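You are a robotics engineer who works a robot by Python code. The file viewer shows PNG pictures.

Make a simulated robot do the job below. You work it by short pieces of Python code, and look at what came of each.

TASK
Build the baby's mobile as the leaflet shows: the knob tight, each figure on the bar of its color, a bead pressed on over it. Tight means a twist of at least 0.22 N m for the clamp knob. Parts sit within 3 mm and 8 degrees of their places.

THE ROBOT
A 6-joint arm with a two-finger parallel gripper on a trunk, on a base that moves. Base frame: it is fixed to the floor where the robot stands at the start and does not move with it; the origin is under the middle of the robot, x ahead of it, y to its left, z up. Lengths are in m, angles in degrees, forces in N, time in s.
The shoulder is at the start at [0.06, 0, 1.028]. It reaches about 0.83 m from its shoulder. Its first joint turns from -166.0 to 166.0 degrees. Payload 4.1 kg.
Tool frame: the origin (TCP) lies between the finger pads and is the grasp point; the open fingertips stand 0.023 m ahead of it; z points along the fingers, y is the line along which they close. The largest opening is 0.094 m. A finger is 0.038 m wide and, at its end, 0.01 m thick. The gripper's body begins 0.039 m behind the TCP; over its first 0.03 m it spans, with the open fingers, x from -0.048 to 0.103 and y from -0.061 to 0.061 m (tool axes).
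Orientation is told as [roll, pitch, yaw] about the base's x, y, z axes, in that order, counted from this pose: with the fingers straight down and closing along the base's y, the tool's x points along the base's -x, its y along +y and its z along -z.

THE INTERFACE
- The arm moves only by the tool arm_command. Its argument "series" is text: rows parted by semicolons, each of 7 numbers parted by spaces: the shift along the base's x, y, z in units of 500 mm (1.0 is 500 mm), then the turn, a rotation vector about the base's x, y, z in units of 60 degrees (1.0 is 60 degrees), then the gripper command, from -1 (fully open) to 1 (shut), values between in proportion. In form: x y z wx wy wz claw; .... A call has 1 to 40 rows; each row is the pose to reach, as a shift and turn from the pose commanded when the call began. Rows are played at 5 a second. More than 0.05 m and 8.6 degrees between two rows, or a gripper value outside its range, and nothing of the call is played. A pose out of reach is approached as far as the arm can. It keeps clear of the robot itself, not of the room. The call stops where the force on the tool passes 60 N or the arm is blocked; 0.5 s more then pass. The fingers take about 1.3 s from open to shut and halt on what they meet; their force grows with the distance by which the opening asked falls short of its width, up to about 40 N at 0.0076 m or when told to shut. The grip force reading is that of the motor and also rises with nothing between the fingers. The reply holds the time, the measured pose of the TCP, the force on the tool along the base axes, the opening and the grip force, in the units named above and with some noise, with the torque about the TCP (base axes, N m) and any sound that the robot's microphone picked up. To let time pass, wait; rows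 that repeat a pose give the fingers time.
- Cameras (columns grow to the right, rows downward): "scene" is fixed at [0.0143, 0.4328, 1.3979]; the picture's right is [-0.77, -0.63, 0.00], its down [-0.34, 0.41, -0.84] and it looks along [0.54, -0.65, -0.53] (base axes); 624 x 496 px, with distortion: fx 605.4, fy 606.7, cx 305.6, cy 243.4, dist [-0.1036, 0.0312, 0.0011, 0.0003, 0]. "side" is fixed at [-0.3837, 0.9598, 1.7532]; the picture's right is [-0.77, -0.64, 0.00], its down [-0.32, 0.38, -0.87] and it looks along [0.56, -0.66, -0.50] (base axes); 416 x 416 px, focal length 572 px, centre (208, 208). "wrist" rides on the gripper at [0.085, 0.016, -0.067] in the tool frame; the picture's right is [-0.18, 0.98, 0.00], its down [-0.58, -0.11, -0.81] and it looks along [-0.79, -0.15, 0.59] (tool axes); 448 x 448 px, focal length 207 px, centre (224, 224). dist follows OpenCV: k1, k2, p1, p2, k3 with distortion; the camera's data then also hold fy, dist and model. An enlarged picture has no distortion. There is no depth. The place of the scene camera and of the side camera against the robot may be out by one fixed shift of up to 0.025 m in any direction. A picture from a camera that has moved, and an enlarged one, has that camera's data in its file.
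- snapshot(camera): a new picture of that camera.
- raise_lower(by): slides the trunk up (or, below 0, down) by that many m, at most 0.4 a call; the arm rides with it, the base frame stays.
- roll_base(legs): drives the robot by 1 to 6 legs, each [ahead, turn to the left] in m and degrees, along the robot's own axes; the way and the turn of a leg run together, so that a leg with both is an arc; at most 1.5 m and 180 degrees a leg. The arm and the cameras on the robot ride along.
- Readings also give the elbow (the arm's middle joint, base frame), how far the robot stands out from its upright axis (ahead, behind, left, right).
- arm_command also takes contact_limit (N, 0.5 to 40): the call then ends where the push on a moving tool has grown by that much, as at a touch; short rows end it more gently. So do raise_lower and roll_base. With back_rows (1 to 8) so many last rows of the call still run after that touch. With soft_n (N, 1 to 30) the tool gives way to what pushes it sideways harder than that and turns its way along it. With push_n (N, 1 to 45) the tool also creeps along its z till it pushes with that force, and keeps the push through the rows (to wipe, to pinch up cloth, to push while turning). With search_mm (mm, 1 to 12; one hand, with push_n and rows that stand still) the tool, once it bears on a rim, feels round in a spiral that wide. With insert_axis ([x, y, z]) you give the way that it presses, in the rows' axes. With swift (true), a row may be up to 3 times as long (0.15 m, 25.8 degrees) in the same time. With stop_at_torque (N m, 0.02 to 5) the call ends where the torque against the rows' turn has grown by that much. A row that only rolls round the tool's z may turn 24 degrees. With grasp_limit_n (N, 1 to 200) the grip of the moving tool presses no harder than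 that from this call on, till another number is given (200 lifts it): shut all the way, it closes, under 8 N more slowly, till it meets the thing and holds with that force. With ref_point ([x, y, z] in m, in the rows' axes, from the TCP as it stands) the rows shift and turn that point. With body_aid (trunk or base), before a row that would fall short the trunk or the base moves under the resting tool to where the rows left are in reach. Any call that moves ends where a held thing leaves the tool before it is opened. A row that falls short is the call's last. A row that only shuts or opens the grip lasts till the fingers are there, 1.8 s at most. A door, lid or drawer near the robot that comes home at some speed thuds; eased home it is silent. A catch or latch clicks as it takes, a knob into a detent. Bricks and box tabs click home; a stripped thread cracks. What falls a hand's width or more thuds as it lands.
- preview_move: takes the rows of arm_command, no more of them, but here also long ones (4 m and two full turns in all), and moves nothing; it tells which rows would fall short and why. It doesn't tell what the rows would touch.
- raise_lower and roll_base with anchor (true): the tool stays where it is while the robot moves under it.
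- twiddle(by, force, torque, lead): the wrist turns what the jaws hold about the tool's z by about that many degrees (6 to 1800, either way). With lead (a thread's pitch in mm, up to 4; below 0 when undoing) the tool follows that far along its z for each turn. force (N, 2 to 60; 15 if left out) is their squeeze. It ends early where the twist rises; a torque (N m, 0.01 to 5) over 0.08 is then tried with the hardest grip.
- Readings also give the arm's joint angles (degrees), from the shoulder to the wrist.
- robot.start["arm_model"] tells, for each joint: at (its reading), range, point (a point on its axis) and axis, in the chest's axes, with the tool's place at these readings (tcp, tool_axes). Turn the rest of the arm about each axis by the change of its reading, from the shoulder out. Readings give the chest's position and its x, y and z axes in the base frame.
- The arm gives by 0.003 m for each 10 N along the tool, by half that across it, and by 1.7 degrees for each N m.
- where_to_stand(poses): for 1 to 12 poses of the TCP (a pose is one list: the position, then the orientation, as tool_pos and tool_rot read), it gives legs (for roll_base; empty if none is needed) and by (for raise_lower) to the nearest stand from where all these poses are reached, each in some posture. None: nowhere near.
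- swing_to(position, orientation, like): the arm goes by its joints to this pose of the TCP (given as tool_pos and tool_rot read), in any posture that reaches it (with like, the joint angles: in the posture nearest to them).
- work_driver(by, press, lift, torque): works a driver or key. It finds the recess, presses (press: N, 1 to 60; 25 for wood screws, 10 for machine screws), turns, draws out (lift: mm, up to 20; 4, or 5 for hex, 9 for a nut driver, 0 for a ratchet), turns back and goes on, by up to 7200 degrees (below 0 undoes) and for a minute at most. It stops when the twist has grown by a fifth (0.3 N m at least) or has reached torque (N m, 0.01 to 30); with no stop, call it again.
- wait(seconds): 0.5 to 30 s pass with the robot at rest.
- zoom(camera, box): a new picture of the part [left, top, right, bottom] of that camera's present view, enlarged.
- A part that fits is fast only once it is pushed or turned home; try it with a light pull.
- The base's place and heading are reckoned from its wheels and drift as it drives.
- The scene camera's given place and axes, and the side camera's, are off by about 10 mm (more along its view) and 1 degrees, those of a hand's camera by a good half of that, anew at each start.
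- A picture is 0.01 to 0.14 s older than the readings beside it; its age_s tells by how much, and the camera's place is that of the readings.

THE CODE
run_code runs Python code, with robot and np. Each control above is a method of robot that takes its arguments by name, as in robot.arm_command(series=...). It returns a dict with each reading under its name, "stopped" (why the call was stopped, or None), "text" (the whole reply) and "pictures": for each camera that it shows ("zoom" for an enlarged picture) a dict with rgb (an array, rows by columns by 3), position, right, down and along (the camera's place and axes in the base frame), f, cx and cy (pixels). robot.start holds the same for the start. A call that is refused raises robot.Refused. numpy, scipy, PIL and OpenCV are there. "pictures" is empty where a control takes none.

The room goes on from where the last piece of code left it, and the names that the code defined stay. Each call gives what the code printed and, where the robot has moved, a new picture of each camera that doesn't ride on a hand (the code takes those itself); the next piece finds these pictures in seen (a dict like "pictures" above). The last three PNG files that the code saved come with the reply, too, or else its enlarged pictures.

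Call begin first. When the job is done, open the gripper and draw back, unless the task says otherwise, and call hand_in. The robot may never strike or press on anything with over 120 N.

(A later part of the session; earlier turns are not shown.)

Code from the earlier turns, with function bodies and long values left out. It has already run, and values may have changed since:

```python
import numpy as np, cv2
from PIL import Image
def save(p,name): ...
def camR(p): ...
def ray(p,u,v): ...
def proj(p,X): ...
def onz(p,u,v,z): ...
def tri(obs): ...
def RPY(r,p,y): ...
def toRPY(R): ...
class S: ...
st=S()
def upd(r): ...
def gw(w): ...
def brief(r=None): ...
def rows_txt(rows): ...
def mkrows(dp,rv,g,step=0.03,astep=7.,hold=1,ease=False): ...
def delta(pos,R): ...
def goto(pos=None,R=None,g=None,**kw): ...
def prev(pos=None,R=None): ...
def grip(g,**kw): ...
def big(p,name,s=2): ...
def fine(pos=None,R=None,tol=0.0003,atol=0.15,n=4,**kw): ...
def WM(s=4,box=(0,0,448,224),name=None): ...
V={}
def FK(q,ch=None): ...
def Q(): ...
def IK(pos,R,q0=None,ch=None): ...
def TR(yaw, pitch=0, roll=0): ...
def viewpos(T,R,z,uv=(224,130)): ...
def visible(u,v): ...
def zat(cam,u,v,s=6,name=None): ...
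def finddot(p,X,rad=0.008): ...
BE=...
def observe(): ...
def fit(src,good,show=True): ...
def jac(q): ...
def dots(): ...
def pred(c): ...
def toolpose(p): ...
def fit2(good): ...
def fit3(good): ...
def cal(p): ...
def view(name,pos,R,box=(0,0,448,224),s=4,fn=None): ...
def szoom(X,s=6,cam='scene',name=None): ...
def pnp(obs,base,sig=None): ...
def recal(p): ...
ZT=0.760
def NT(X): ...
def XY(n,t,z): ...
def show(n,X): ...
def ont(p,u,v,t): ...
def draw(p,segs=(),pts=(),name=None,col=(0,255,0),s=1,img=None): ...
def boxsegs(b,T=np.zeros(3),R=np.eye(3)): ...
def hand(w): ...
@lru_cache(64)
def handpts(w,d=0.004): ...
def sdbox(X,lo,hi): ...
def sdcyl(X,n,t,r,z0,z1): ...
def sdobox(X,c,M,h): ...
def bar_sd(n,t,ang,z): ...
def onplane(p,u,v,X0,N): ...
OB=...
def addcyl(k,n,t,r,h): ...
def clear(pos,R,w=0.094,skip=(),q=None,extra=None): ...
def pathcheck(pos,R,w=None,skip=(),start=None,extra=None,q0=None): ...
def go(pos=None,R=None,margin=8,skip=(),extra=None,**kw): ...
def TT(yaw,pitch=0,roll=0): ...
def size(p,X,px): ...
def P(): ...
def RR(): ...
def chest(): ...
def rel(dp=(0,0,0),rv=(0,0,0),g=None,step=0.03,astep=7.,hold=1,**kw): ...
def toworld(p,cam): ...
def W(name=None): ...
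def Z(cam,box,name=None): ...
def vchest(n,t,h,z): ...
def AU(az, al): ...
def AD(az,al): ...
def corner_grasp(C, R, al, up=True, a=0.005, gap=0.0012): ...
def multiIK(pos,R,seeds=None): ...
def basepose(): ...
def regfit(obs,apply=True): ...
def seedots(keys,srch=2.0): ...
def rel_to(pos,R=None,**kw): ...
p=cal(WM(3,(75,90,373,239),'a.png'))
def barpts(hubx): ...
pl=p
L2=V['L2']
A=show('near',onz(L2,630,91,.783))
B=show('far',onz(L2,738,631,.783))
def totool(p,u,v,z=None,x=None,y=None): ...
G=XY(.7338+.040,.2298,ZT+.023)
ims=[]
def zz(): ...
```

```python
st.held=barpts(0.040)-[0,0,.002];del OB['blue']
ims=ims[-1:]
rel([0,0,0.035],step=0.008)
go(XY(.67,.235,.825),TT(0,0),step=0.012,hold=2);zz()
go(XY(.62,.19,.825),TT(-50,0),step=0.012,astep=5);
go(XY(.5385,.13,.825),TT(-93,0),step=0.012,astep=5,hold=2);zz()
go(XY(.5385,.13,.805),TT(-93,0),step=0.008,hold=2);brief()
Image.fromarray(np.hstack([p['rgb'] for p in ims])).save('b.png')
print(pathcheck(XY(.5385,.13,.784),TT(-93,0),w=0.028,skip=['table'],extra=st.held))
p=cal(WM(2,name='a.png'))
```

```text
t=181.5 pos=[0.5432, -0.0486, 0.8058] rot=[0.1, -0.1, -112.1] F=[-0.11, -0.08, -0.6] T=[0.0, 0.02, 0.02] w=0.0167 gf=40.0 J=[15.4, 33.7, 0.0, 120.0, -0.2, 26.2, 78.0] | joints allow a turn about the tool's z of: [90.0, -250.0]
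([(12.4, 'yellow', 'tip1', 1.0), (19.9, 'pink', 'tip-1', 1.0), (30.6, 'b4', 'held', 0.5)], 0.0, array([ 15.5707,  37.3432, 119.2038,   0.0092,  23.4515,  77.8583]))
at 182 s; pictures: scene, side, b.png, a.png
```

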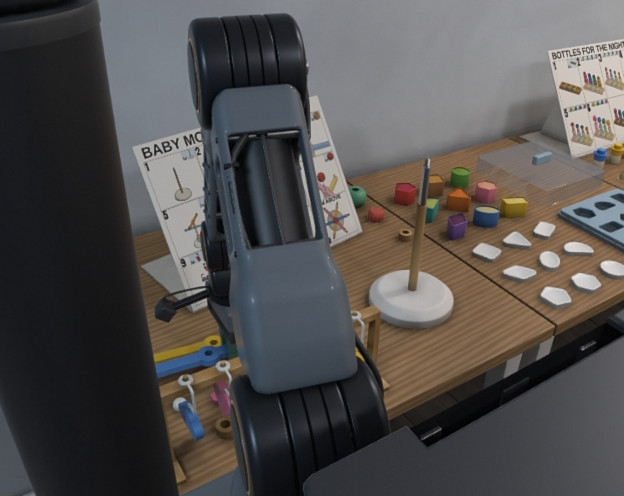

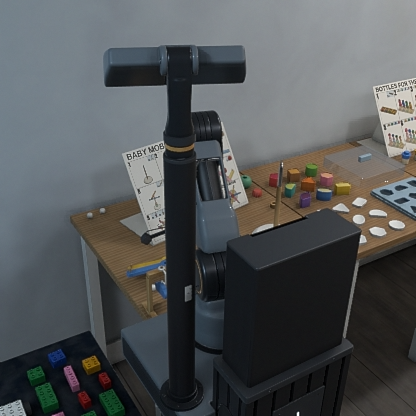

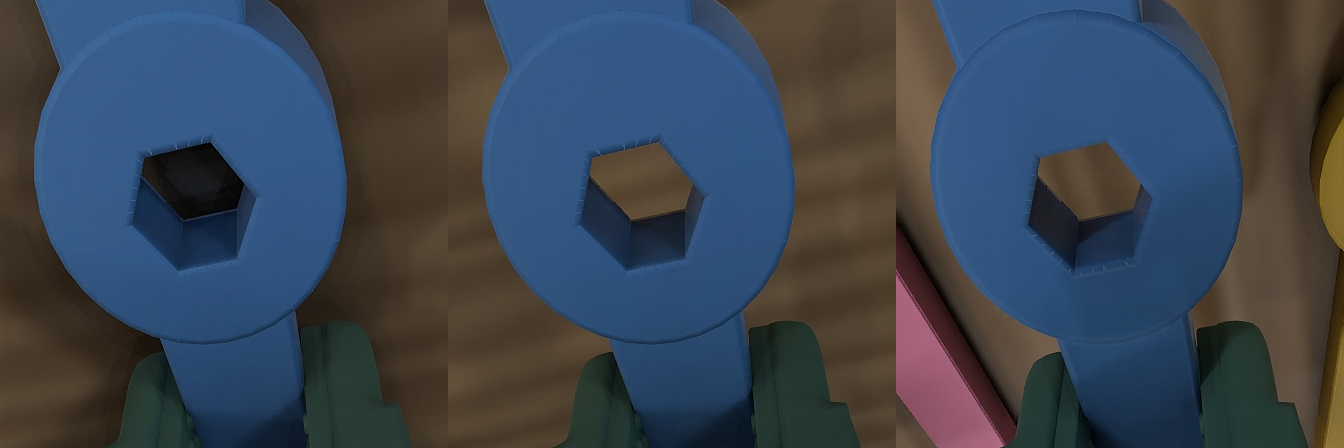

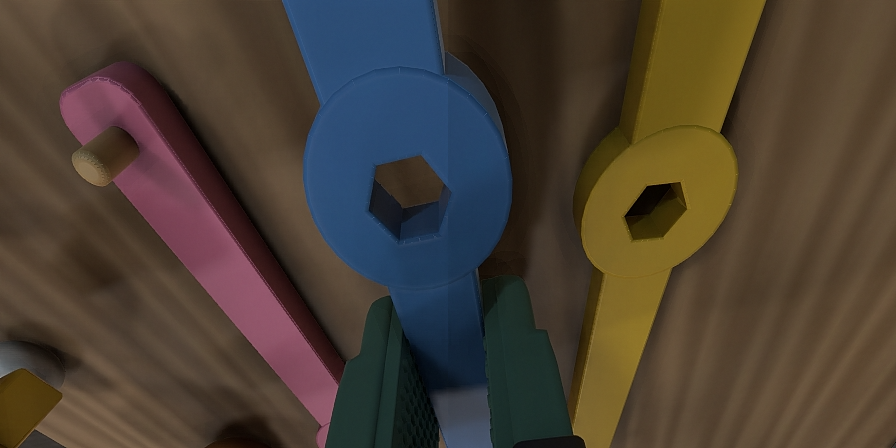

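```python
p=ims[-1]
for z in(.011,.013): print(z,[ (totool(p,*uv,z=z)*1000).round(1)[:2].tolist() for uv in[(140,150),(211,137),(256,197),(237,259),(180,270),(132,224)]])
print('bottom',[ (totool(p,*uv,z=.0228)*1000).round(1)[:2].tolist() for uv in[(143,157),(209,143),(244,186),(237,209),(184,220),(141,177)]])
brief(rel([0,0,-0.028],step=0.003,contact_limit=3))
brief(grip(gw(0.028)));st.held=None
rel([0,0,0.05],step=0.01)
OB['blue']=bar_sd(.5385+.002,.17,87,.76)
go(XY(.56,.16,.95),TT(-93,0),g=gw(0.034),hold=2)
p=cal(WM(2,name='a.png'))
print(Q())
```

```text
0.011 [[49.8, -5.2], [49.5, 2.8], [42.6, 6.5], [36.1, 2.8], [36.1, -4.6], [42.6, -8.7]]
0.013 [[49.2, -5.6], [48.9, 2.6], [41.8, 6.4], [35.1, 2.6], [35.2, -5.1], [41.8, -9.3]]
bottom [[45.4, -7.6], [45.2, 1.0], [39.6, 4.3], [37.0, 2.8], [37.1, -4.6], [43.3, -8.7]]
t=184.0 pos=[0.5421, -0.0504, 0.7825] rot=[0.1, -0.1, -112.1] F=[0.4, -0.8, 0.9] T=[-0.03, 0.04, -0.02] w=0.0167 gf=40.3 J=[15.5, 37.5, 0.0, 119.2, -0.2, 23.2, 77.9] STOPPED: stopped in row 10: the force on the tool changed by as much as was asked; the commanded pose now lies on the row's line, as far along as the tool got | joints allow a turn about the tool's z of: [90.0, -250.0] | stopped in row 10: the force on the tool changed by as much as was asked; the commanded pose now lies on the row's line, as far along as the tool got
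t=185.2 pos=[0.5428, -0.0493, 0.7832] rot=[-0.3, 0.1, -112.7] F=[-0.26, -0.46, 0.75] T=[-0.02, -0.03, 0.01] w=0.0278 gf=0.0 J=[15.5, 37.6, 0.0, 119.0, 0.1, 23.8, 78.1] | joints allow a turn about the tool's z of: [90.0, -250.0]
[ 10.6  16.1 114.7  -0.1  49.2  82.7]
at 188 s; pictures: scene, side, a.png
```

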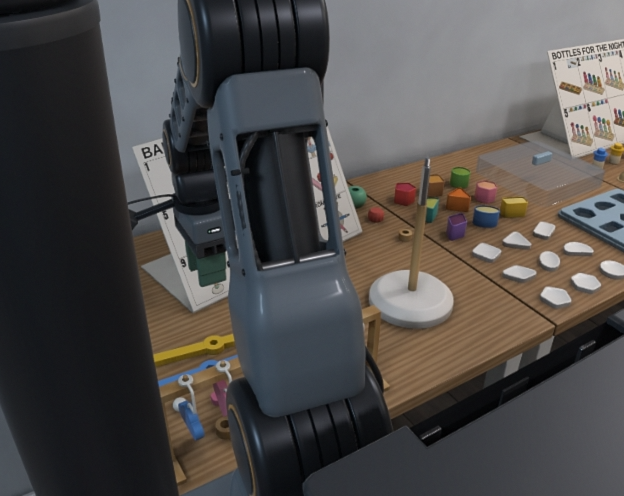

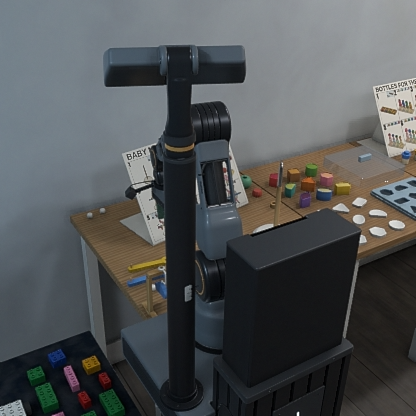

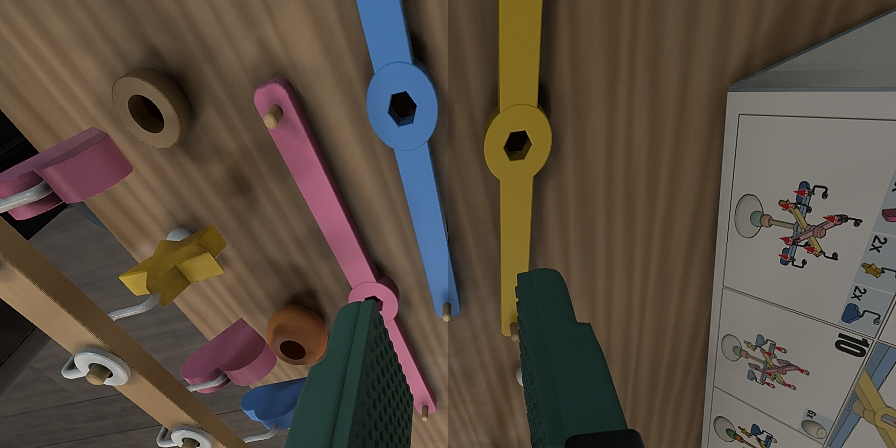

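```python
def simpath(wps,w,skip=(),extra=None,q=None,start=None):
    cur=start or (P(),RR());q=Q() if q is None else q
    for pos,R in wps:
        c,e,q=pathcheck(pos,R,w,skip,cur,extra,q);cur=(pos,R);print(NT(pos),q.round(0),e,[x[:3] for x in c])
    return q
def bgrasp(X,az,al=25,a=0.006,gap=0.0008):
    R=AU(az,al);return corner_grasp(np.array([X[0],X[1],ZT+.0078]),R,al,a=a,gap=gap),R
g5=bgrasp(BE['b5'],-9);g6=bgrasp(BE['b6'],-8)
pl5=bgrasp(XY(.745,.275,0),-22);pl6=bgrasp(XY(.745,.225,0),-18)
up=lambda g,h,back=0:(g[0]+[0,0,h]-back*g[1][:,2],g[1])
pre=[(XY(.58,.24,1.05),TT(-20,0)),(XY(.58,.24,1.05),TT(80,0)),(XY(.58,.25,1.05),TT(158,0)),(XY(.68,.25,1.03),AU(-22,55)),(XY(.80,.25,.95),AU(-18,35)),(XY(.88,.255,.87),AU(-12,27)),up(g5,.03)]
simpath(pre+[g5,up(g5,.015),up(pl5,.015),pl5,up(pl5,.03),up(g6,.03),g6,up(g6,.015),up(pl6,.015),pl6,up(pl6,.04)],0.032,skip=['table','b5','b6'])
print(g5[1].T@(BE['b5']-[0,0,.0072]-g5[0]))
```

```text
[0.58 0.24 1.05] [ -1.  10. 104.   0.  66.  21.] 0.0 [(118.8, 'rack', 'tip-1'), (125.7, 'fig3', 'tip-1'), (126.0, 'fig4', 'tip-1')]
[0.58 0.24 1.05] [ -1.  10. 104.   0.  66. -79.] 0.0 [(179.2, 'rack', 'tip1'), (186.7, 'fig4', 'upper'), (186.9, 'fig5', 'upper')]
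[0.58 0.25 1.05] [  -2.   10.  104.    0.   66. -155.] 0.0 [(170.7, 'leaflet', 'cam'), (179.2, 'rack', 'tip1'), (186.7, 'fig4', 'upper')]
[0.68 0.25 1.03] [  -7.   15.  106.  -33.   31. -126.] 0.0 [(123.4, 'leaflet', 'tip1'), (186.7, 'fig4', 'upper'), (186.9, 'fig5', 'upper')]
[0.8  0.25 0.95] [  -7.   39.   93. -101.   21.  -63.] 0.0 [(48.8, 'leaflet', 'tip1'), (178.3, 'fig5', 'upper'), (179.2, 'fig4', 'upper')]
[0.88  0.255 0.87 ] [  -5.   61.   72. -131.   21.  -38.] 0.0 [(43.0, 'leaflet', 'rail'), (106.0, 'wall', 'tip-1'), (136.3, 'fig5', 'upper')]
[0.9449 0.2561 0.8177] [  -4.   83.   38. -112.   13.  -61.] 0.0 [(42.4, 'wall', 'tip-1'), (57.9, 'rack', 'upper'), (59.7, 'leaflet', 'rail')]
[0.9449 0.2561 0.7877] [  -4.   89.   32. -110.   13.  -63.] 0.0 [(31.2, 'rack', 'upper'), (36.9, 'fig5', 'upper'), (39.3, 'leaflet', 'rail')]
[0.9449 0.2561 0.8027] [  -4.   85.   35. -112.   13.  -61.] 0.0 [(39.0, 'rack', 'upper'), (42.4, 'wall', 'tip-1'), (43.4, 'leaflet', 'rail')]
[0.7362 0.2785 0.8027] [ -14.   55.  103. -134.   49.  -17.] 0.0 [(40.4, 'yellow', 'motor'), (49.0, 'leaflet', 'rail'), (54.4, 'wall', 'tip-1')]
[0.7362 0.2785 0.7877] [ -14.   58.  102. -135.   49.  -16.] 0.0 [(28.8, 'yellow', 'motor'), (53.4, 'blue', 'neck'), (89.7, 'leaflet', 'tip1')]
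[0.7362 0.2785 0.8177] [ -14.   53.  104. -133.   48.  -18.] 0.0 [(40.4, 'yellow', 'motor'), (64.4, 'blue', 'neck'), (90.3, 'leaflet', 'tip1')]
[0.9518 0.2072 0.8177] [   1.   84.   35. -118.    8.  -59.] 0.0 [(17.2, 'leaflet', 'fore'), (35.9, 'wall', 'tip-1'), (50.0, 'rack', 'upper')]
[0.9518 0.2072 0.7877] [   1.   91.   27. -109.    8.  -67.] 0.0 [(17.2, 'leaflet', 'box'), (18.9, 'rack', 'upper'), (27.3, 'fig4', 'upper')]
[0.9518 0.2072 0.8027] [   1.   87.   31. -116.    8.  -61.] 0.0 [(18.0, 'leaflet', 'fore'), (28.2, 'rack', 'upper'), (35.9, 'wall', 'tip-1')]
[0.736  0.2279 0.8027] [  -6.   54.  107. -150.   48.  -11.] 0.0 [(15.5, 'leaflet', 'tip1'), (32.3, 'yellow', 'box'), (47.7, 'wall', 'tip-1')]
[0.736  0.2279 0.7877] [  -6.   57.  105. -150.   49.  -10.] 0.0 [(23.0, 'yellow', 'neck'), (36.8, 'blue', 'fore'), (41.4, 'leaflet', 'tip1')]
[0.736  0.2279 0.8277] [  -6.   50.  109. -149.   46.  -12.] 0.0 [(31.6, 'yellow', 'box'), (41.3, 'leaflet', 'tip1'), (49.2, 'blue', 'fore')]
[-0.0141  0.      0.017 ]
at 188 s; pictures: none, as the robot has not moved
```

```python
for pos,R in pre[:4]: go(pos,R)
for pos,R in pre[4:]: go(pos,R,step=0.015,astep=3,hold=2)
brief()
p=cal(WM(3,(75,75,373,224)))
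draw(p,pts=[BE['b5'],BE['b6']],name='a.png');
Z('side',[60,150,230,320],'b.png');
```

```text
t=205.2 pos=[0.9688, -0.065, 0.8169] rot=[0.5, 65.3, 152.3] F=[0.39, -0.18, 0.17] T=[0.01, -0.01, 0.01] w=0.0337 gf=0.1 J=[-4.3, 83.5, 0.0, 36.9, -111.7, 13.4, -62.2] | joints allow a turn about the tool's z of: [230.0, -110.0]
at 205 s; pictures: scene, side, a.png, b.png
```

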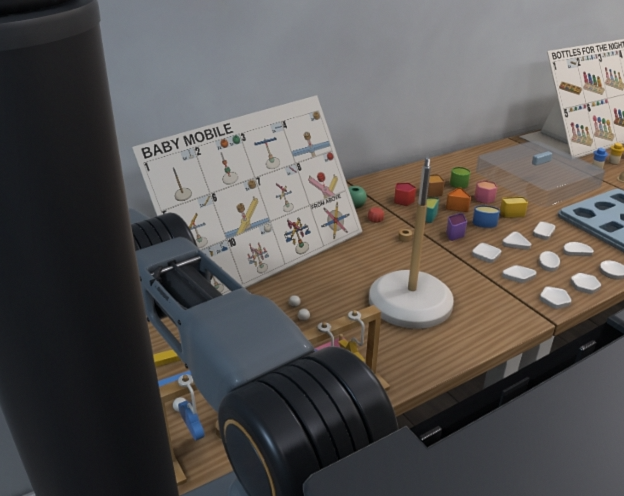

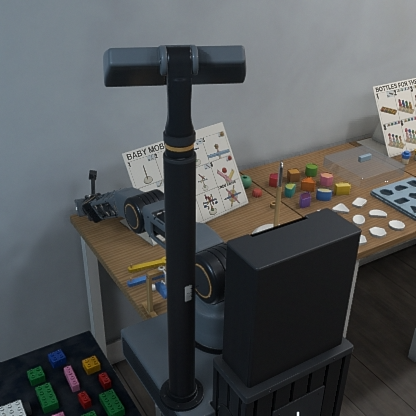

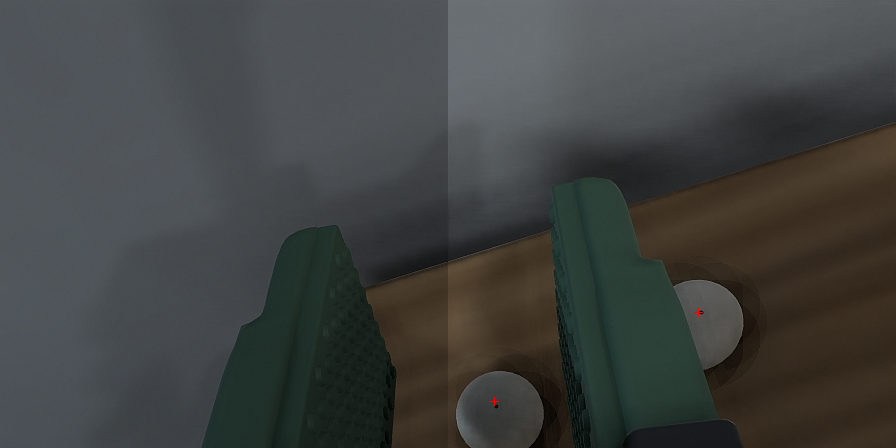

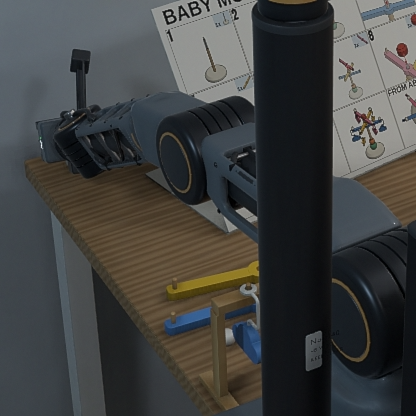

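```python
def dot_world(k,z=0.775):
    w=cal(W());u,v=proj(w,BE[k])[0];p=cal(zat('wrist',u,v));p['srch']=0.7;d=finddot(p,BE[k],0.008)
    return (onz(p,d[0],d[1],z) if d else None),p
X,p=dot_world('b5');print(X-BE['b5']);BE['b5']=X
g5=bgrasp(BE['b5'],-9)
dp=g5[0]-p['T'];brief(rel([dp[0],dp[1],-0.015],step=0.004,hold=2))
brief(rel([0,0,-0.02],step=0.002,contact_limit=3))
rel([0,0,0.0005],hold=2)
X,p=dot_world('b5');print('bead in tool',p['R'].T@(X-[0,0,.0072]-p['T'])*1000,p['T'])
cal(Z('wrist',[150,120,300,270],'a.png'));
```

```text
[-0.0012  0.0003  0.    ]
t=206.5 pos=[0.9669, -0.0657, 0.8016] rot=[0.4, 65.3, 152.2] F=[0.46, 0.41, 0.36] T=[-0.01, 0.01, 0.02] w=0.0337 gf=0.2 J=[-4.2, 85.3, 0.0, 35.9, -115.3, 13.6, -58.5] | joints allow a turn about the tool's z of: [230.0, -110.0]
t=208.9 pos=[0.9666, -0.0649, 0.7868] rot=[0.2, 65.3, 152.0] F=[-0.7, 0.6, 0.9] T=[0.02, 0.03, 0.03] w=0.0337 gf=0.0 J=[-4.2, 88.1, 0.0, 33.0, -114.9, 13.6, -58.9] STOPPED: stopped in row 9: the force on the tool changed by as much as was asked; the commanded pose now lies on the row's line, as far along as the tool got | joints allow a turn about the tool's z of: [230.0, -110.0] | stopped in row 9: the force on the tool changed by as much as was asked; the commanded pose now lies on the row's line, as far along as the tool got
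bead in tool [-13.5687   0.2241  16.6148] [ 0.9754 -0.0678  0.7871]
at 210 s; pictures: scene, side, a.png
```

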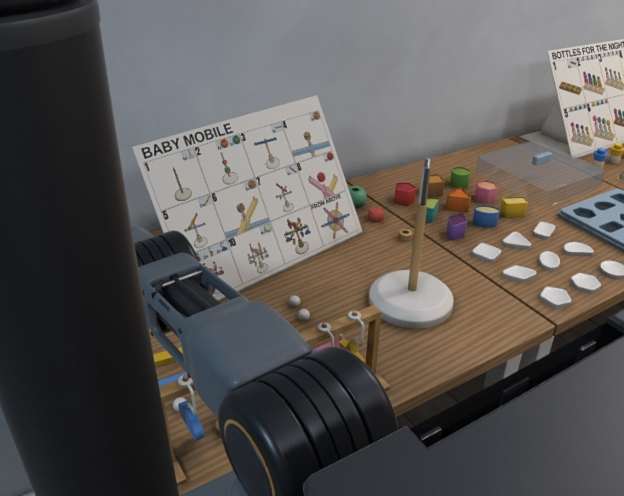

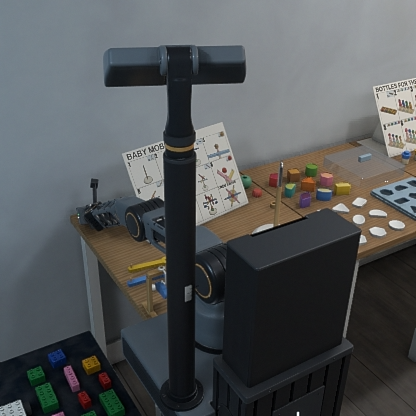

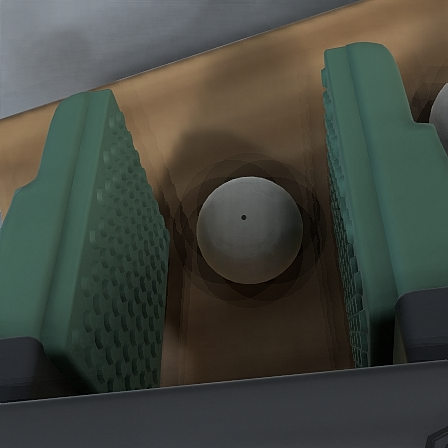

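```python
brief(grip(gw(0.0135)))
ims=[cal(Z('wrist',[150,120,300,270]))]
brief(rel([0,0,0.005],step=0.003,hold=3));ims.append(cal(Z('wrist',[150,120,300,270])))
brief(rel(-0.02*g5[1][:,2],step=0.005,hold=3));ims.append(cal(Z('wrist',[150,120,300,270])))
def strip(ims,name='a.png'): Image.fromarray(np.hstack([p['rgb'] if isinstance(p,dict) else p for p in ims])).save(name)
strip(ims)
```

```text
t=210.7 pos=[0.9658, -0.0661, 0.7858] rot=[0.2, 65.3, 151.9] F=[-0.01, 0.04, 0.24] T=[0.0, 0.01, -0.02] w=0.0196 gf=31.6 J=[-4.1, 87.8, 0.0, 33.6, -116.0, 13.6, -57.7] | joints allow a turn about the tool's z of: [230.0, -110.0]
t=211.8 pos=[0.9653, -0.0648, 0.7916] rot=[0.2, 65.3, 152.0] F=[-0.21, -0.35, -0.1] T=[-0.02, 0.03, 0.02] w=0.0196 gf=31.3 J=[-4.2, 86.8, 0.0, 34.6, -116.1, 13.7, -57.6] | joints allow a turn about the tool's z of: [230.0, -110.0]
t=213.3 pos=[0.9491, -0.0562, 0.8005] rot=[0.2, 65.3, 151.9] F=[0.09, -0.12, 0.34] T=[0.03, -0.01, -0.02] w=0.0196 gf=31.5 J=[-4.6, 79.3, 0.0, 48.5, -133.8, 17.6, -39.0] | joints allow a turn about the tool's z of: [210.0, -130.0]
at 213 s; pictures: scene, side, a.png
```

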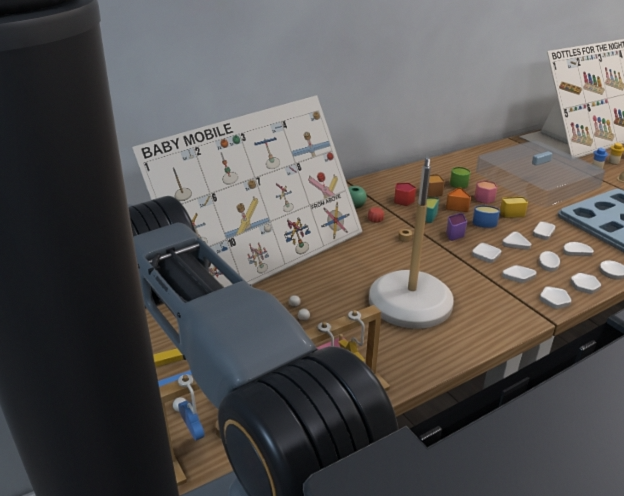

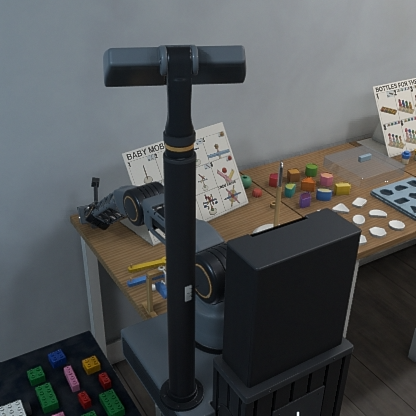

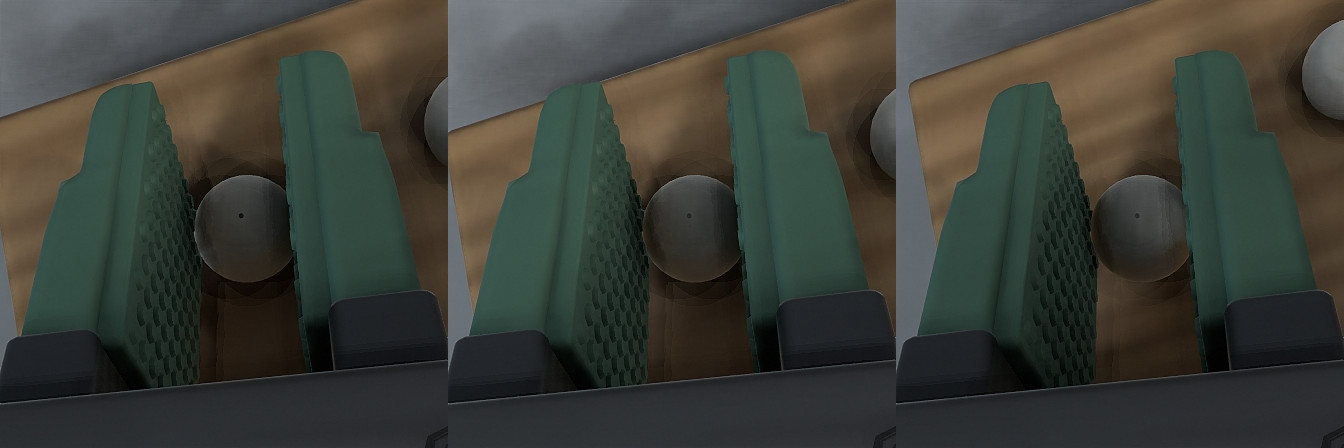

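```python
def setdown(h=0.02,w=0.032,lim=3):
    r=rel([0,0,-h],step=0.002,contact_limit=lim)
    if not r['stopped']: brief();raise RuntimeError('no touch')
    print('touch',NT(P()));rel([0,0,0.0003]);grip(gw(w))
del OB['b5']
pl5=bgrasp(XY(.735,.275,0),-22)
go(*up(pl5,.012),step=0.012,astep=3,hold=2,margin=5)
setdown()
T=cal(W());BE['b5']=T['T']+T['R']@[-.0136,0,.0166];BE['b5'][2]=.775;addcyl('b5',*NT(BE['b5'])[:2],.01,.015)
rel([0,0,0.035],step=0.008,hold=2)
X,p=dot_world('b5');print(NT(X),X-BE['b5']);BE['b5']=X
go(*up(g6,.035),step=0.012,astep=3,hold=2,margin=5);brief()
X,p=dot_world('b6');print(X-BE['b6']);BE['b6']=X;save(p,'a.png')
Z('side',[60,150,230,320],'b.png');
```

```text
touch [0.7275 0.2788 0.7855]
[0.7375 0.2745 0.775 ] [0.0008 0.0008 0.    ]
t=227.2 pos=[0.9561, -0.1124, 0.822] rot=[-0.1, 64.6, 152.6] F=[-0.14, -0.14, 0.07] T=[-0.02, 0.01, 0.0] w=0.0324 gf=0.0 J=[0.5, 82.7, 0.0, 37.0, -119.2, 8.1, -57.1] | joints allow a turn about the tool's z of: [230.0, -120.0]
[ 0.0002 -0.0004  0.    ]
at 227 s; pictures: scene, side, a.png, b.png
```

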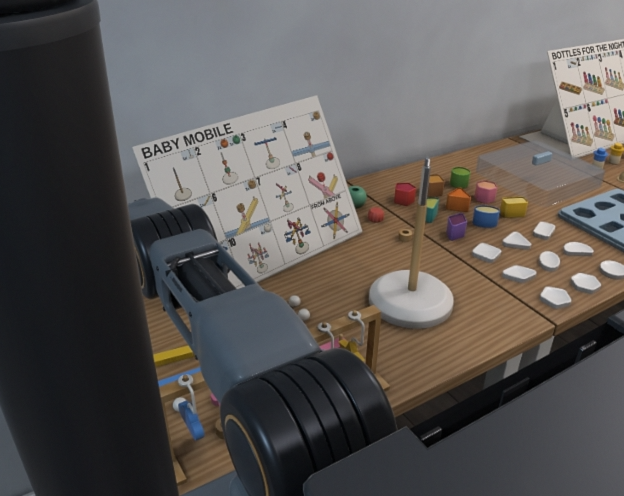

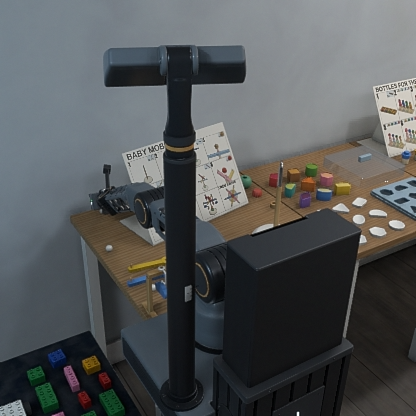

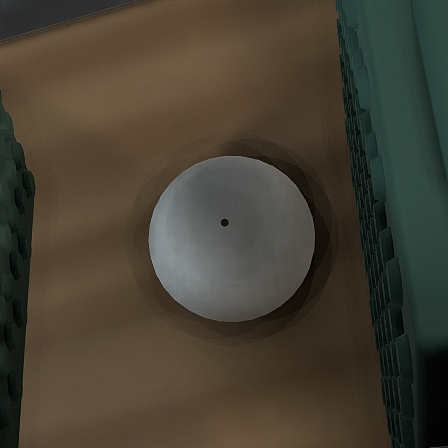

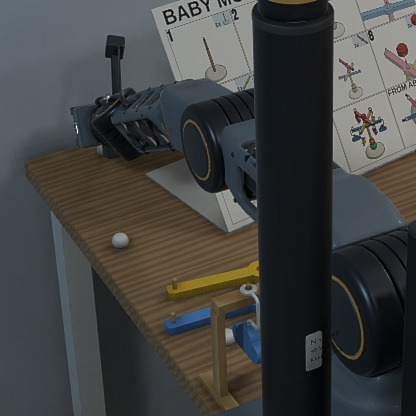

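```python
g6=bgrasp(BE['b6'],-8,a=0.0055)
print(pathcheck(g6[0],g6[1],skip=['table','b6']))
dp=g6[0]-p['T'];rel([dp[0],dp[1],-0.02],step=0.004,hold=2)
r=rel([0,0,-0.02],step=0.002,contact_limit=3);print(r['stopped'] is not None,NT(P()),Q())
rel([0,0,0.0005],hold=2)
X,p=dot_world('b6');bt=p['R'].T@(X-[0,0,.0072]-p['T']);print('bead in tool',bt*1000,p['T'])
assert abs(bt[0]+.0138)<.002 and abs(bt[2]-.017)<.002 and abs(bt[1])<.004
brief(grip(gw(0.0135)));del OB['b6']
rel([0,0,0.012],step=0.004,hold=1)
pl6=bgrasp(XY(.735,.222,0),-18)
go(*up(pl6,.014),step=0.012,astep=3,hold=2,margin=5)
setdown()
T=cal(W());BE['b6']=T['T']+T['R']@bt;BE['b6'][2]=.775;addcyl('b6',*NT(BE['b6'])[:2],.01,.015)
rel([0,0,0.035],step=0.008,hold=2)
X,p=dot_world('b6');print(NT(X),X-BE['b6']);BE['b6']=X
cal(WM(2,(0,60,448,284),'a.png'));
```

```text
([(17.0, 'leaflet', 'box', 1.0), (19.4, 'rack', 'upper', 1.0), (27.8, 'fig4', 'upper', 1.0)], 0.0, array([   0.5661,   91.0384,   26.7591, -109.86  ,    7.5705,  -66.6241]))
True [0.9532 0.206  0.7866] [  0.7  92.3  24.3 -97.2   7.  -79.3]
bead in tool [-15.4224  -0.986   15.5154] [ 0.9676 -0.1192  0.7884]
t=233.6 pos=[0.9593, -0.1166, 0.7885] rot=[-0.1, 64.8, 152.5] F=[0.03, -0.11, 0.03] T=[0.01, -0.02, -0.02] w=0.0193 gf=24.0 J=[0.7, 92.5, 0.0, 23.7, -95.7, 6.9, -80.9] | joints allow a turn about the tool's z of: [260.0, -100.0]
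touch [0.7271 0.2253 0.7882]
[0.7346 0.2241 0.775 ] [-0.0001  0.0002  0.    ]
at 245 s; pictures: scene, side, a.png
```

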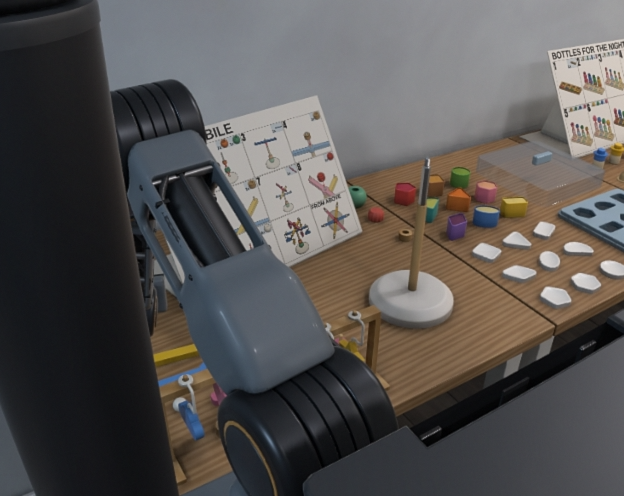

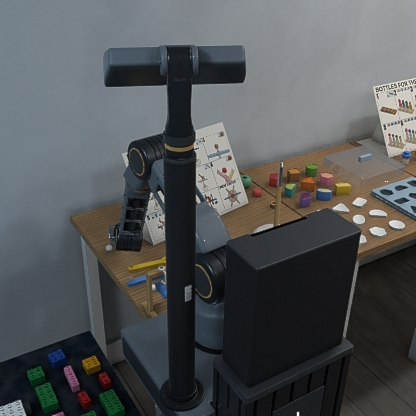

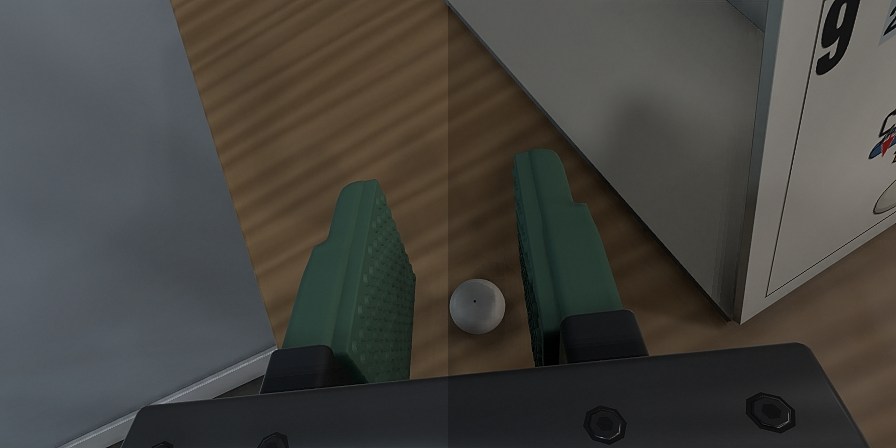

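```python
wps=[(XY(.76,.25,.93),AU(-20,30)),(XY(.68,.25,1.03),AU(-22,55)),(XY(.58,.25,1.05),TT(158,0)),(XY(.60,.25,1.03),TT(80,0)),(XY(.66,.25,.98),TT(0,0))]
simpath(wps,0.032)
for pos,R in wps: go(pos,R,astep=5)
def pick_bead(k,yaw,x=0.0,w=0.032,ask=0.0135,skip=()):
    R=TT(yaw,0);G=np.r_[BE[k][:2],ZT+.023]-R[:,0]*x
    go(G+[0,0,.035],R,g=gw(w),step=0.015,hold=2,margin=4,skip=skip)
    X,p=dot_world(k)
    if X is None: raise RuntimeError('no dot')
    BE[k]=X;G=np.r_[X[:2],ZT+.023]-R[:,0]*x;dp=G-p['T']
    c=clear(G,R,w,skip=['table',k,*skip],q=Q());assert c[0][0]>2,c
    rel([dp[0],dp[1],-0.025],step=0.006,hold=1)
    r=rel([0,0,-0.016],step=0.002,contact_limit=3);assert r['stopped'] and abs(P()[2]-.783)<.0025,P()
    rel([0,0,0.0005],hold=1)
    r=grip(gw(ask));print(k,'grip',r['width'],r['grip_force']);assert r['width']>.018
    OB.pop(k,None);rel([0,0,0.03],step=0.008,hold=1)
def put_bead(k,n,t,yaw,x=0.0,w=0.032,z=0.815):
    R=TT(yaw,0);G=XY(n,t,z)-R[:,0]*x
    go(G,R,step=0.015,astep=5,margin=4);go(np.r_[G[:2],.795],R,step=0.008,margin=3)
    setdown(w=w);BE[k]=XY(n,t,.775);rel([0,0,0.035],step=0.008,hold=2)
    X,p=dot_world(k);BE[k]=X;addcyl(k,*NT(X)[:2],.01,.015);print(k,NT(X))
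pick_bead('b6',0);put_bead('b6',.657,.175,0)
pick_bead('b5',0);put_bead('b5',.657,.24,0)
cal(WM(2,name='a.png'));
```

```text
[0.76 0.25 0.93] [  -9.   37.  104. -123.   30.  -37.] 0.0 [(33.2, 'b6', 'tip1'), (37.1, 'b5', 'tip-1'), (39.4, 'leaflet', 'tip1')]
[0.68 0.25 1.03] [  -7.   15.  106.  -33.   31. -126.] 0.0 [(53.4, 'leaflet', 'tip1'), (136.8, 'b6', 'tip1'), (138.3, 'b5', 'tip-1')]
[0.58 0.25 1.05] [  -2.   10.  104.    0.   66. -155.] 0.0 [(134.6, 'leaflet', 'tip1'), (182.8, 'rack', 'tip1'), (186.8, 'fig4', 'upper')]
[0.6  0.25 1.03] [ -2.  15. 101.   0.  64. -77.] 0.0 [(170.5, 'leaflet', 'cam'), (179.5, 'rack', 'tip1'), (186.8, 'fig4', 'upper')]
[0.66 0.25 0.98] [-2. 28. 90.  0. 61.  2.] 0.0 [(117.5, 'leaflet', 'tip-1'), (176.9, 'yellow', 'tip1'), (184.4, 'rack', 'tip1')]
b6 grip 0.0194 32.0
touch [0.6573 0.1748 0.7838]
b6 [0.6566 0.1731 0.775 ]
b5 grip 0.0193 23.9
touch [0.6579 0.2388 0.7825]
b5 [0.658  0.2378 0.775 ]
at 292 s; pictures: scene, side, a.png
```

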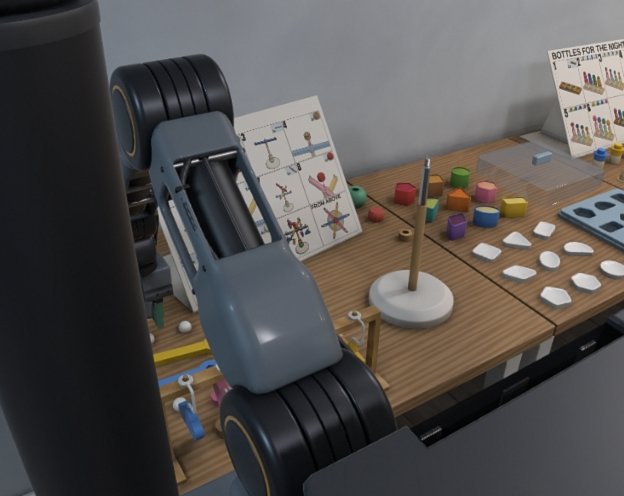

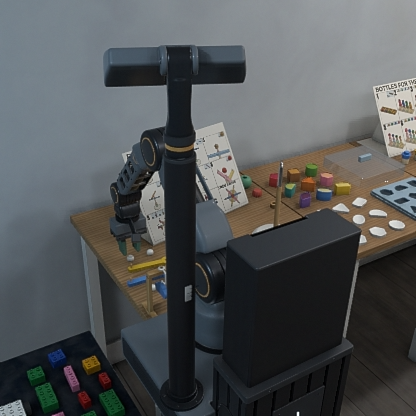

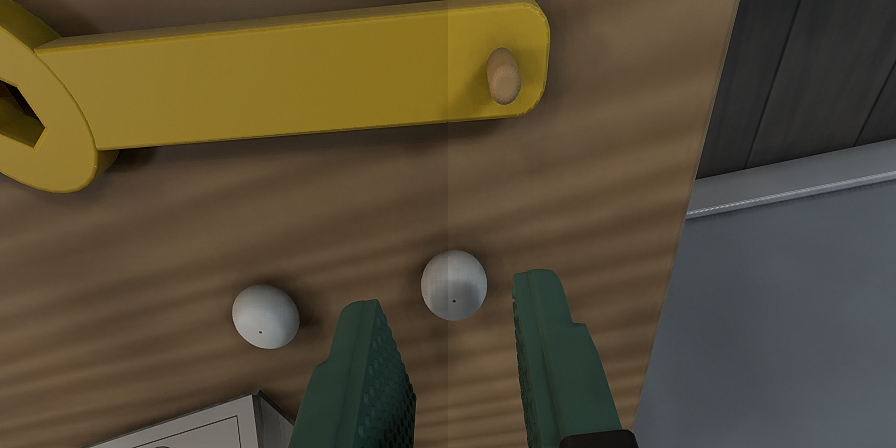

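```python
def sdpoly(Q2,poly):
    poly=np.array(poly);a=poly;b=np.roll(poly,-1,0);e=b-a
    w=Q2[:,None,:]-a;tt=np.clip((w*e).sum(2)/(e*e).sum(1),0,1);d=np.linalg.norm(w-tt[...,None]*e,axis=2).min(1)
    c=((a[:,1]>Q2[:,None,1])!=(b[:,1]>Q2[:,None,1]))&(Q2[:,None,0]<e[:,0]*(Q2[:,None,1]-a[:,1])/(e[:,1]+1e-12)+a[:,0])
    return np.where(c.sum(1)%2==1,-d,d)
# outlines relative to ring centre (r outward along the hook, z), ring top at z=0
SH={'heart':[(0,-.0885),(.024,-.059),(.027,-.049),(.019,-.037),(0,-.044),(-.019,-.037),(-.028,-.049),(-.025,-.059)],
    'star':[((.028 if i%2==0 else .014)*np.sin(i*np.pi/5)-.0005,-.0755+(.028 if i%2==0 else .014)*np.cos(i*np.pi/5)) for i in range(10)],
    'cloud':[(.026,-.083),(.031,-.073),(.026,-.061),(.012,-.048),(-.012,-.048),(-.028,-.059),(-.034,-.072),(-.028,-.083)]}
KIND=['star','cloud','heart','star','heart','cloud']
def fig_sd(kind,n,t,ztop,ang):
    a=np.radians(ang);e=np.array([np.cos(a),np.sin(a),0]);s=np.array([-np.sin(a),np.cos(a),0])
    def f(X):
        Y=X-[n,t,ztop];L=np.c_[Y@e,Y@s,Y[:,2]];d=sdbox(L,[-.036,-.01,-.1],[.033,.01,.0]);m=d<.03
        if m.any():
            M=L[m];q=np.c_[sdpoly(M[:,[0,2]],SH[kind]),np.abs(M[:,1])-.0053]
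            d[m]=np.minimum.reduce([np.linalg.norm(np.maximum(q,0),axis=1)+np.minimum(q.max(1),0),sdbox(M,[.0185,-.0017,-.042],[.0222,.0017,0]),sdbox(M,[0,-.0017,-.046],[.0222,.0017,-.038]),sdbox(M,[0,-.0017,-.0035],[.0222,.0017,0]),sdcyl(M,0,0,.009,-.0035,0)])
        return d
    return f
RT=[.0064+.05*i for i in range(6)]
for i in range(6): OB['fig%d'%i]=fig_sd(KIND[i],.4122,RT[i],.8935,180)
OB['rack']=lambda X:np.minimum.reduce([sdbox(X,[.403,-.038,.876],[.421,.3,.89]),sdbox(X,[.403,-.036,.76],[.421,-.018,.88]),sdbox(X,[.403,.283,.76],[.421,.3,.88]),sdbox(X,[.37,-.036,.76],[.453,-.018,.767]),sdbox(X,[.37,.283,.76],[.453,.3,.767])]+[sdcyl(X,.4122,t,.003,.88,.8995) for t in RT])
addcyl('orange',.4231,.0731,.02,.031);addcyl('green',.8798,-.3291,.025,.038);addcyl('knob',.7999,-.3306,.017,.023);addcyl('sp1',.7016,-.3343,.014,.015);addcyl('sp2',.4238,.2069,.014,.015)
for k in('b1','b2','b3','b4'): addcyl(k,*NT(BE[k])[:2],.01,.015)
r1=V['r1'];toys=[NT(onz(r1,*uv,.80)) for uv in[(635,650),(520,510),(720,755),(380,570)]]+[NT(onz(r1,380,270,.77))];print(np.array(toys))
OB['toys']=lambda X:np.minimum.reduce([sdcyl(X,c[0],c[1],.03,.76,c[2]+.005) for c in toys]+[sdbox(X,[.38,-1.0,.76],[.95,-.47,.80])])
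def grasp_at(C,R,xt,zt): return np.array(C)-R[:,0]*xt-R[:,2]*zt
for ts in(-.33,-.36):
    st.vch=vchest(.106,ts,0,1.028);print('--- t',ts)
    def test(nm,pos,R,w,skip,seeds=None):
        qs=multiIK(pos,R,seeds);print(nm,[q.round(0).tolist() for q in qs],clear(pos,R,w,skip=skip,q=qs[0] if qs else None)[:3])
    sd_=[[0,60,80,-130,40,-40],[0,60,80,130,40,40],[-60,30,110,-90,80,-90],[-60,30,110,90,80,90]]
    test('sp1',XY(.7016,-.3343,.784),TT(0,0),.04,['sp1','table'],[[0,50,60,0,60,0]])
    test('knob',XY(.79,-.3306,.786),TT(0,0),.046,['knob','table'],[[0,50,60,0,60,0]])
    for az in(-10,12):
        R=AU(az,25);test('green%d'%az,grasp_at(XY(.8798,-.3291,.779),R,-.008,.013),R,.064,['green','knob','sp1'],sd_)
    for az in(-30,-15):
        R=AU(az,25)
        for z in(1.075,.809): test('thread%d'%az,grasp_at(XY(.5236,-.2028,z),R,-.008,.013),R,.05,[],sd_)
    R=AU(0,20);test('orange',XY(.4075,.0731,.7865),R,.048,['orange'],sd_)
    test('sp2',XY(.408,.2069,.7865),R,.038,['sp2'],sd_)
    test('b3',XY(.375,.1452,.7865),R,.03,['b3'],sd_)
st.vch=None
```

```text
[[ 0.7406 -0.434   0.8   ]
 [ 0.6566 -0.436   0.8   ]
 [ 0.8239 -0.4328  0.8   ]
 [ 0.6548 -0.5211  0.8   ]
 [ 0.5669 -0.4364  0.77  ]]
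--- t -0.33
sp1 [[0.0, 55.0, 81.0, 0.0, 44.0, -0.0]] [(28.0, 'toys', 'rail'), (53.2, 'leaflet', 'tip1'), (63.0, 'knob', 'fin1')]
knob [[0.0, 73.0, 45.0, 0.0, 62.0, -0.0]] [(15.3, 'leaflet', 'rail'), (30.3, 'toys', 'rail'), (45.2, 'green', 'box')]
green-10 [[-3.0, 70.0, 71.0, -153.0, 27.0, -19.0]] [(-1.7, 'leaflet', 'motor'), (4.8, 'table', 'tip1'), (32.3, 'toys', 'rail')]
green12 [[4.0, 70.0, 70.0, 149.0, 28.0, 22.0]] [(4.8, 'table', 'tip1'), (10.3, 'toys', 'rail'), (29.4, 'leaflet', 'rail')]
thread-30 [[-45.0, -4.0, 133.0, -78.0, 64.0, -58.0], [-45.0, -4.0, 133.0, 102.0, -64.0, 122.0]] [(24.9, 'rod', 'tip1'), (212.4, 'rack', 'box'), (225.6, 'fig0', 'box')]
thread-30 [[-45.0, 43.0, 133.0, -103.0, 64.0, -4.0]] [(4.8, 'rod', 'tip1'), (34.6, 'rack', 'fore'), (34.8, 'table', 'tip1')]
thread-15 [[-41.0, -12.0, 140.0, -88.0, 49.0, -60.0], [-41.0, -12.0, 140.0, 92.0, -49.0, 120.0]] [(24.9, 'rod', 'tip-1'), (219.4, 'rack', 'box'), (234.5, 'fig0', 'rail')]
thread-15 [[-41.0, 42.0, 140.0, -125.0, 66.0, 2.0]] [(4.8, 'rod', 'tip1'), (34.8, 'table', 'tip1'), (78.5, 'rack', 'fore')]
orange [[-79.0, 58.0, 106.0, -95.0, 68.0, -17.0], [-79.0, 58.0, 106.0, 85.0, -68.0, 163.0]] [(0.2, 'fig2', 'fin-1'), (0.8, 'table', 'tip1'), (2.0, 'fig1', 'fin1')]
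sp2 [[-82.0, 72.0, 71.0, -84.0, 69.0, -40.0], [-82.0, 72.0, 71.0, 96.0, -69.0, 140.0]] [(0.8, 'table', 'tip1'), (2.3, 'fig5', 'rail'), (6.3, 'fig3', 'rail')]
b3 [[-85.0, 64.0, 90.0, -85.0, 70.0, -28.0], [-85.0, 64.0, 90.0, 95.0, -70.0, 152.0]] [(-0.6, 'fig3', 'tip-1'), (0.8, 'table', 'tip1'), (14.8, 'fig2', 'tip1')]
--- t -0.36
sp1 [[-3.0, 55.0, 81.0, 0.0, 44.0, 3.0]] [(28.0, 'toys', 'rail'), (53.2, 'leaflet', 'tip1'), (63.0, 'knob', 'fin1')]
knob [[-3.0, 73.0, 45.0, 0.0, 63.0, 3.0]] [(15.3, 'leaflet', 'rail'), (30.3, 'toys', 'rail'), (45.2, 'green', 'box')]
green-10 [[-6.0, 70.0, 70.0, -147.0, 28.0, -23.0]] [(-1.7, 'leaflet', 'motor'), (4.8, 'table', 'tip1'), (32.3, 'toys', 'rail')]
green12 [[0.0, 70.0, 71.0, 155.0, 27.0, 18.0]] [(4.8, 'table', 'tip1'), (10.3, 'toys', 'rail'), (29.4, 'leaflet', 'rail')]
thread-30 [[-49.0, -1.0, 128.0, -76.0, 67.0, -58.0], [-49.0, -1.0, 128.0, 104.0, -67.0, 122.0]] [(24.9, 'rod', 'tip1'), (212.4, 'rack', 'box'), (225.6, 'fig0', 'box')]
thread-30 [[-49.0, 44.0, 129.0, -98.0, 64.0, -8.0]] [(4.8, 'rod', 'tip1'), (34.6, 'rack', 'fore'), (34.8, 'table', 'tip1')]
thread-15 [[-46.0, -8.0, 136.0, -86.0, 53.0, -60.0], [-46.0, -8.0, 136.0, 94.0, -53.0, 120.0]] [(24.9, 'rod', 'tip-1'), (219.4, 'rack', 'box'), (234.5, 'fig0', 'rail')]
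thread-15 [[-46.0, 43.0, 136.0, -119.0, 65.0, -1.0]] [(4.8, 'rod', 'tip1'), (34.8, 'table', 'tip1'), (78.5, 'rack', 'fore')]
orange [[-80.0, 60.0, 99.0, -92.0, 68.0, -22.0], [-80.0, 60.0, 99.0, 88.0, -68.0, 158.0]] [(0.2, 'fig2', 'fin-1'), (0.8, 'table', 'tip1'), (2.0, 'fig1', 'fin1')]
sp2 [[-82.0, 77.0, 59.0, -81.0, 71.0, -47.0], [-82.0, 77.0, 59.0, 99.0, -71.0, 133.0]] [(0.8, 'table', 'tip1'), (2.3, 'fig5', 'rail'), (6.3, 'fig3', 'rail')]
b3 [[-85.0, 67.0, 82.0, -83.0, 71.0, -33.0], [-85.0, 67.0, 82.0, 97.0, -71.0, 147.0]] [(-0.6, 'fig3', 'tip-1'), (0.8, 'table', 'tip1'), (14.8, 'fig2', 'tip1')]
at 292 s; pictures: none, as the robot has not moved
```

```python
def tuck():
    c,Rc=chest();h=np.degrees(np.arctan2(Rc[1,0],Rc[0,0]));return np.r_[(c+Rc@[.32,0,0])[:2],c[2]+0.15],TR(h,0)
go(XY(.62,.24,1.0),TT(0,0),g=-1);go(*tuck())
brief(upd(robot.raise_lower(by=0.08)))
r=upd(robot.roll_base(legs=[[-0.125,0]]));print(r['stopped'],basepose())
r=upd(robot.roll_base(legs=[[0,-88.5]]));print(r['stopped'],basepose())
big(W(),'a.png')
```

```text
t=297.8 pos=[0.4689, 0.0822, 1.257] rot=[0.2, 0.0, -18.8] F=[0.5, 0.2, -0.3] T=[-0.01, -0.03, -0.03] w=0.0941 gf=0.1 J=[0.6, -21.3, 0.0, 113.9, 0.2, 87.4, -0.8]
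None (array([-0.0157,  0.2305]), np.float64(0.353105135100126))
stopped in leg 1: the robot was blocked (base on something outside, behind, 0.72 m up); the commanded pose is now the measured one (array([-0.0145,  0.2287]), np.float64(-33.34172192411933))
at 309 s; pictures: scene, side, a.png
```

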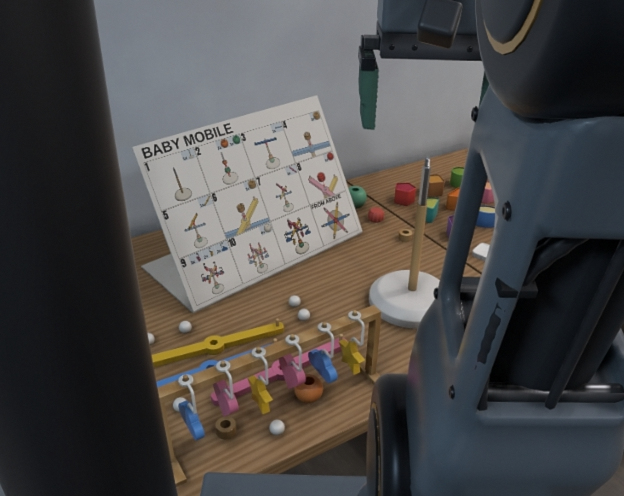

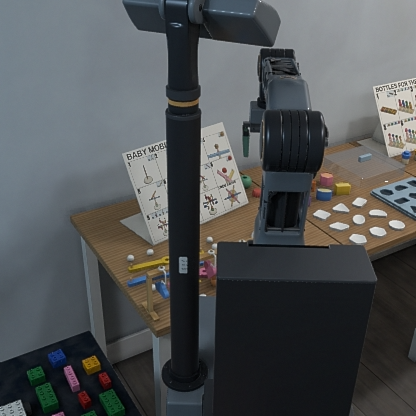

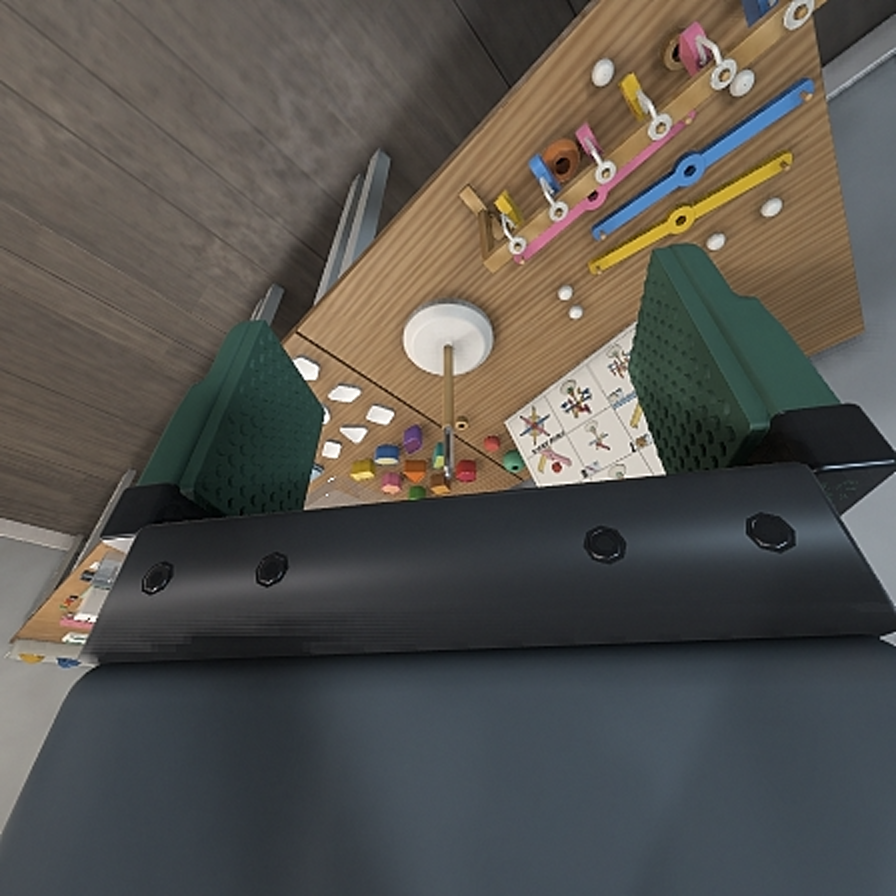

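```python
go(P(),TT(-125,0),hold=2);V['room3']=cal(WM(2,name='a.png'))
for uv in[(0,0),(896,0),(448,0),(448,440),(100,300),(800,300)]: print(uv,NT(onz(V['room3'],*uv,0)))
go(P(),TT(-33,0))
r=upd(robot.roll_base(legs=[[0,33.3+88]]));print(r['stopped'],basepose())
V['room4']=cal(WM(2,name='b.png'))
```

```text
(0, 0) [-0.4789  0.7123  0.    ]
(896, 0) [ 0.8735 -0.7051  0.    ]
(448, 0) [0.1969 0.004  0.    ]
(448, 440) [-0.9479 -1.0885  0.    ]
(100, 300) [-1.2147  0.4053  0.    ]
(800, 300) [ 0.5422 -1.4375  0.    ]
None (array([-0.0146,  0.2286]), np.float64(91.15760288931178))
at 321 s; pictures: scene, side, a.png, b.png
```

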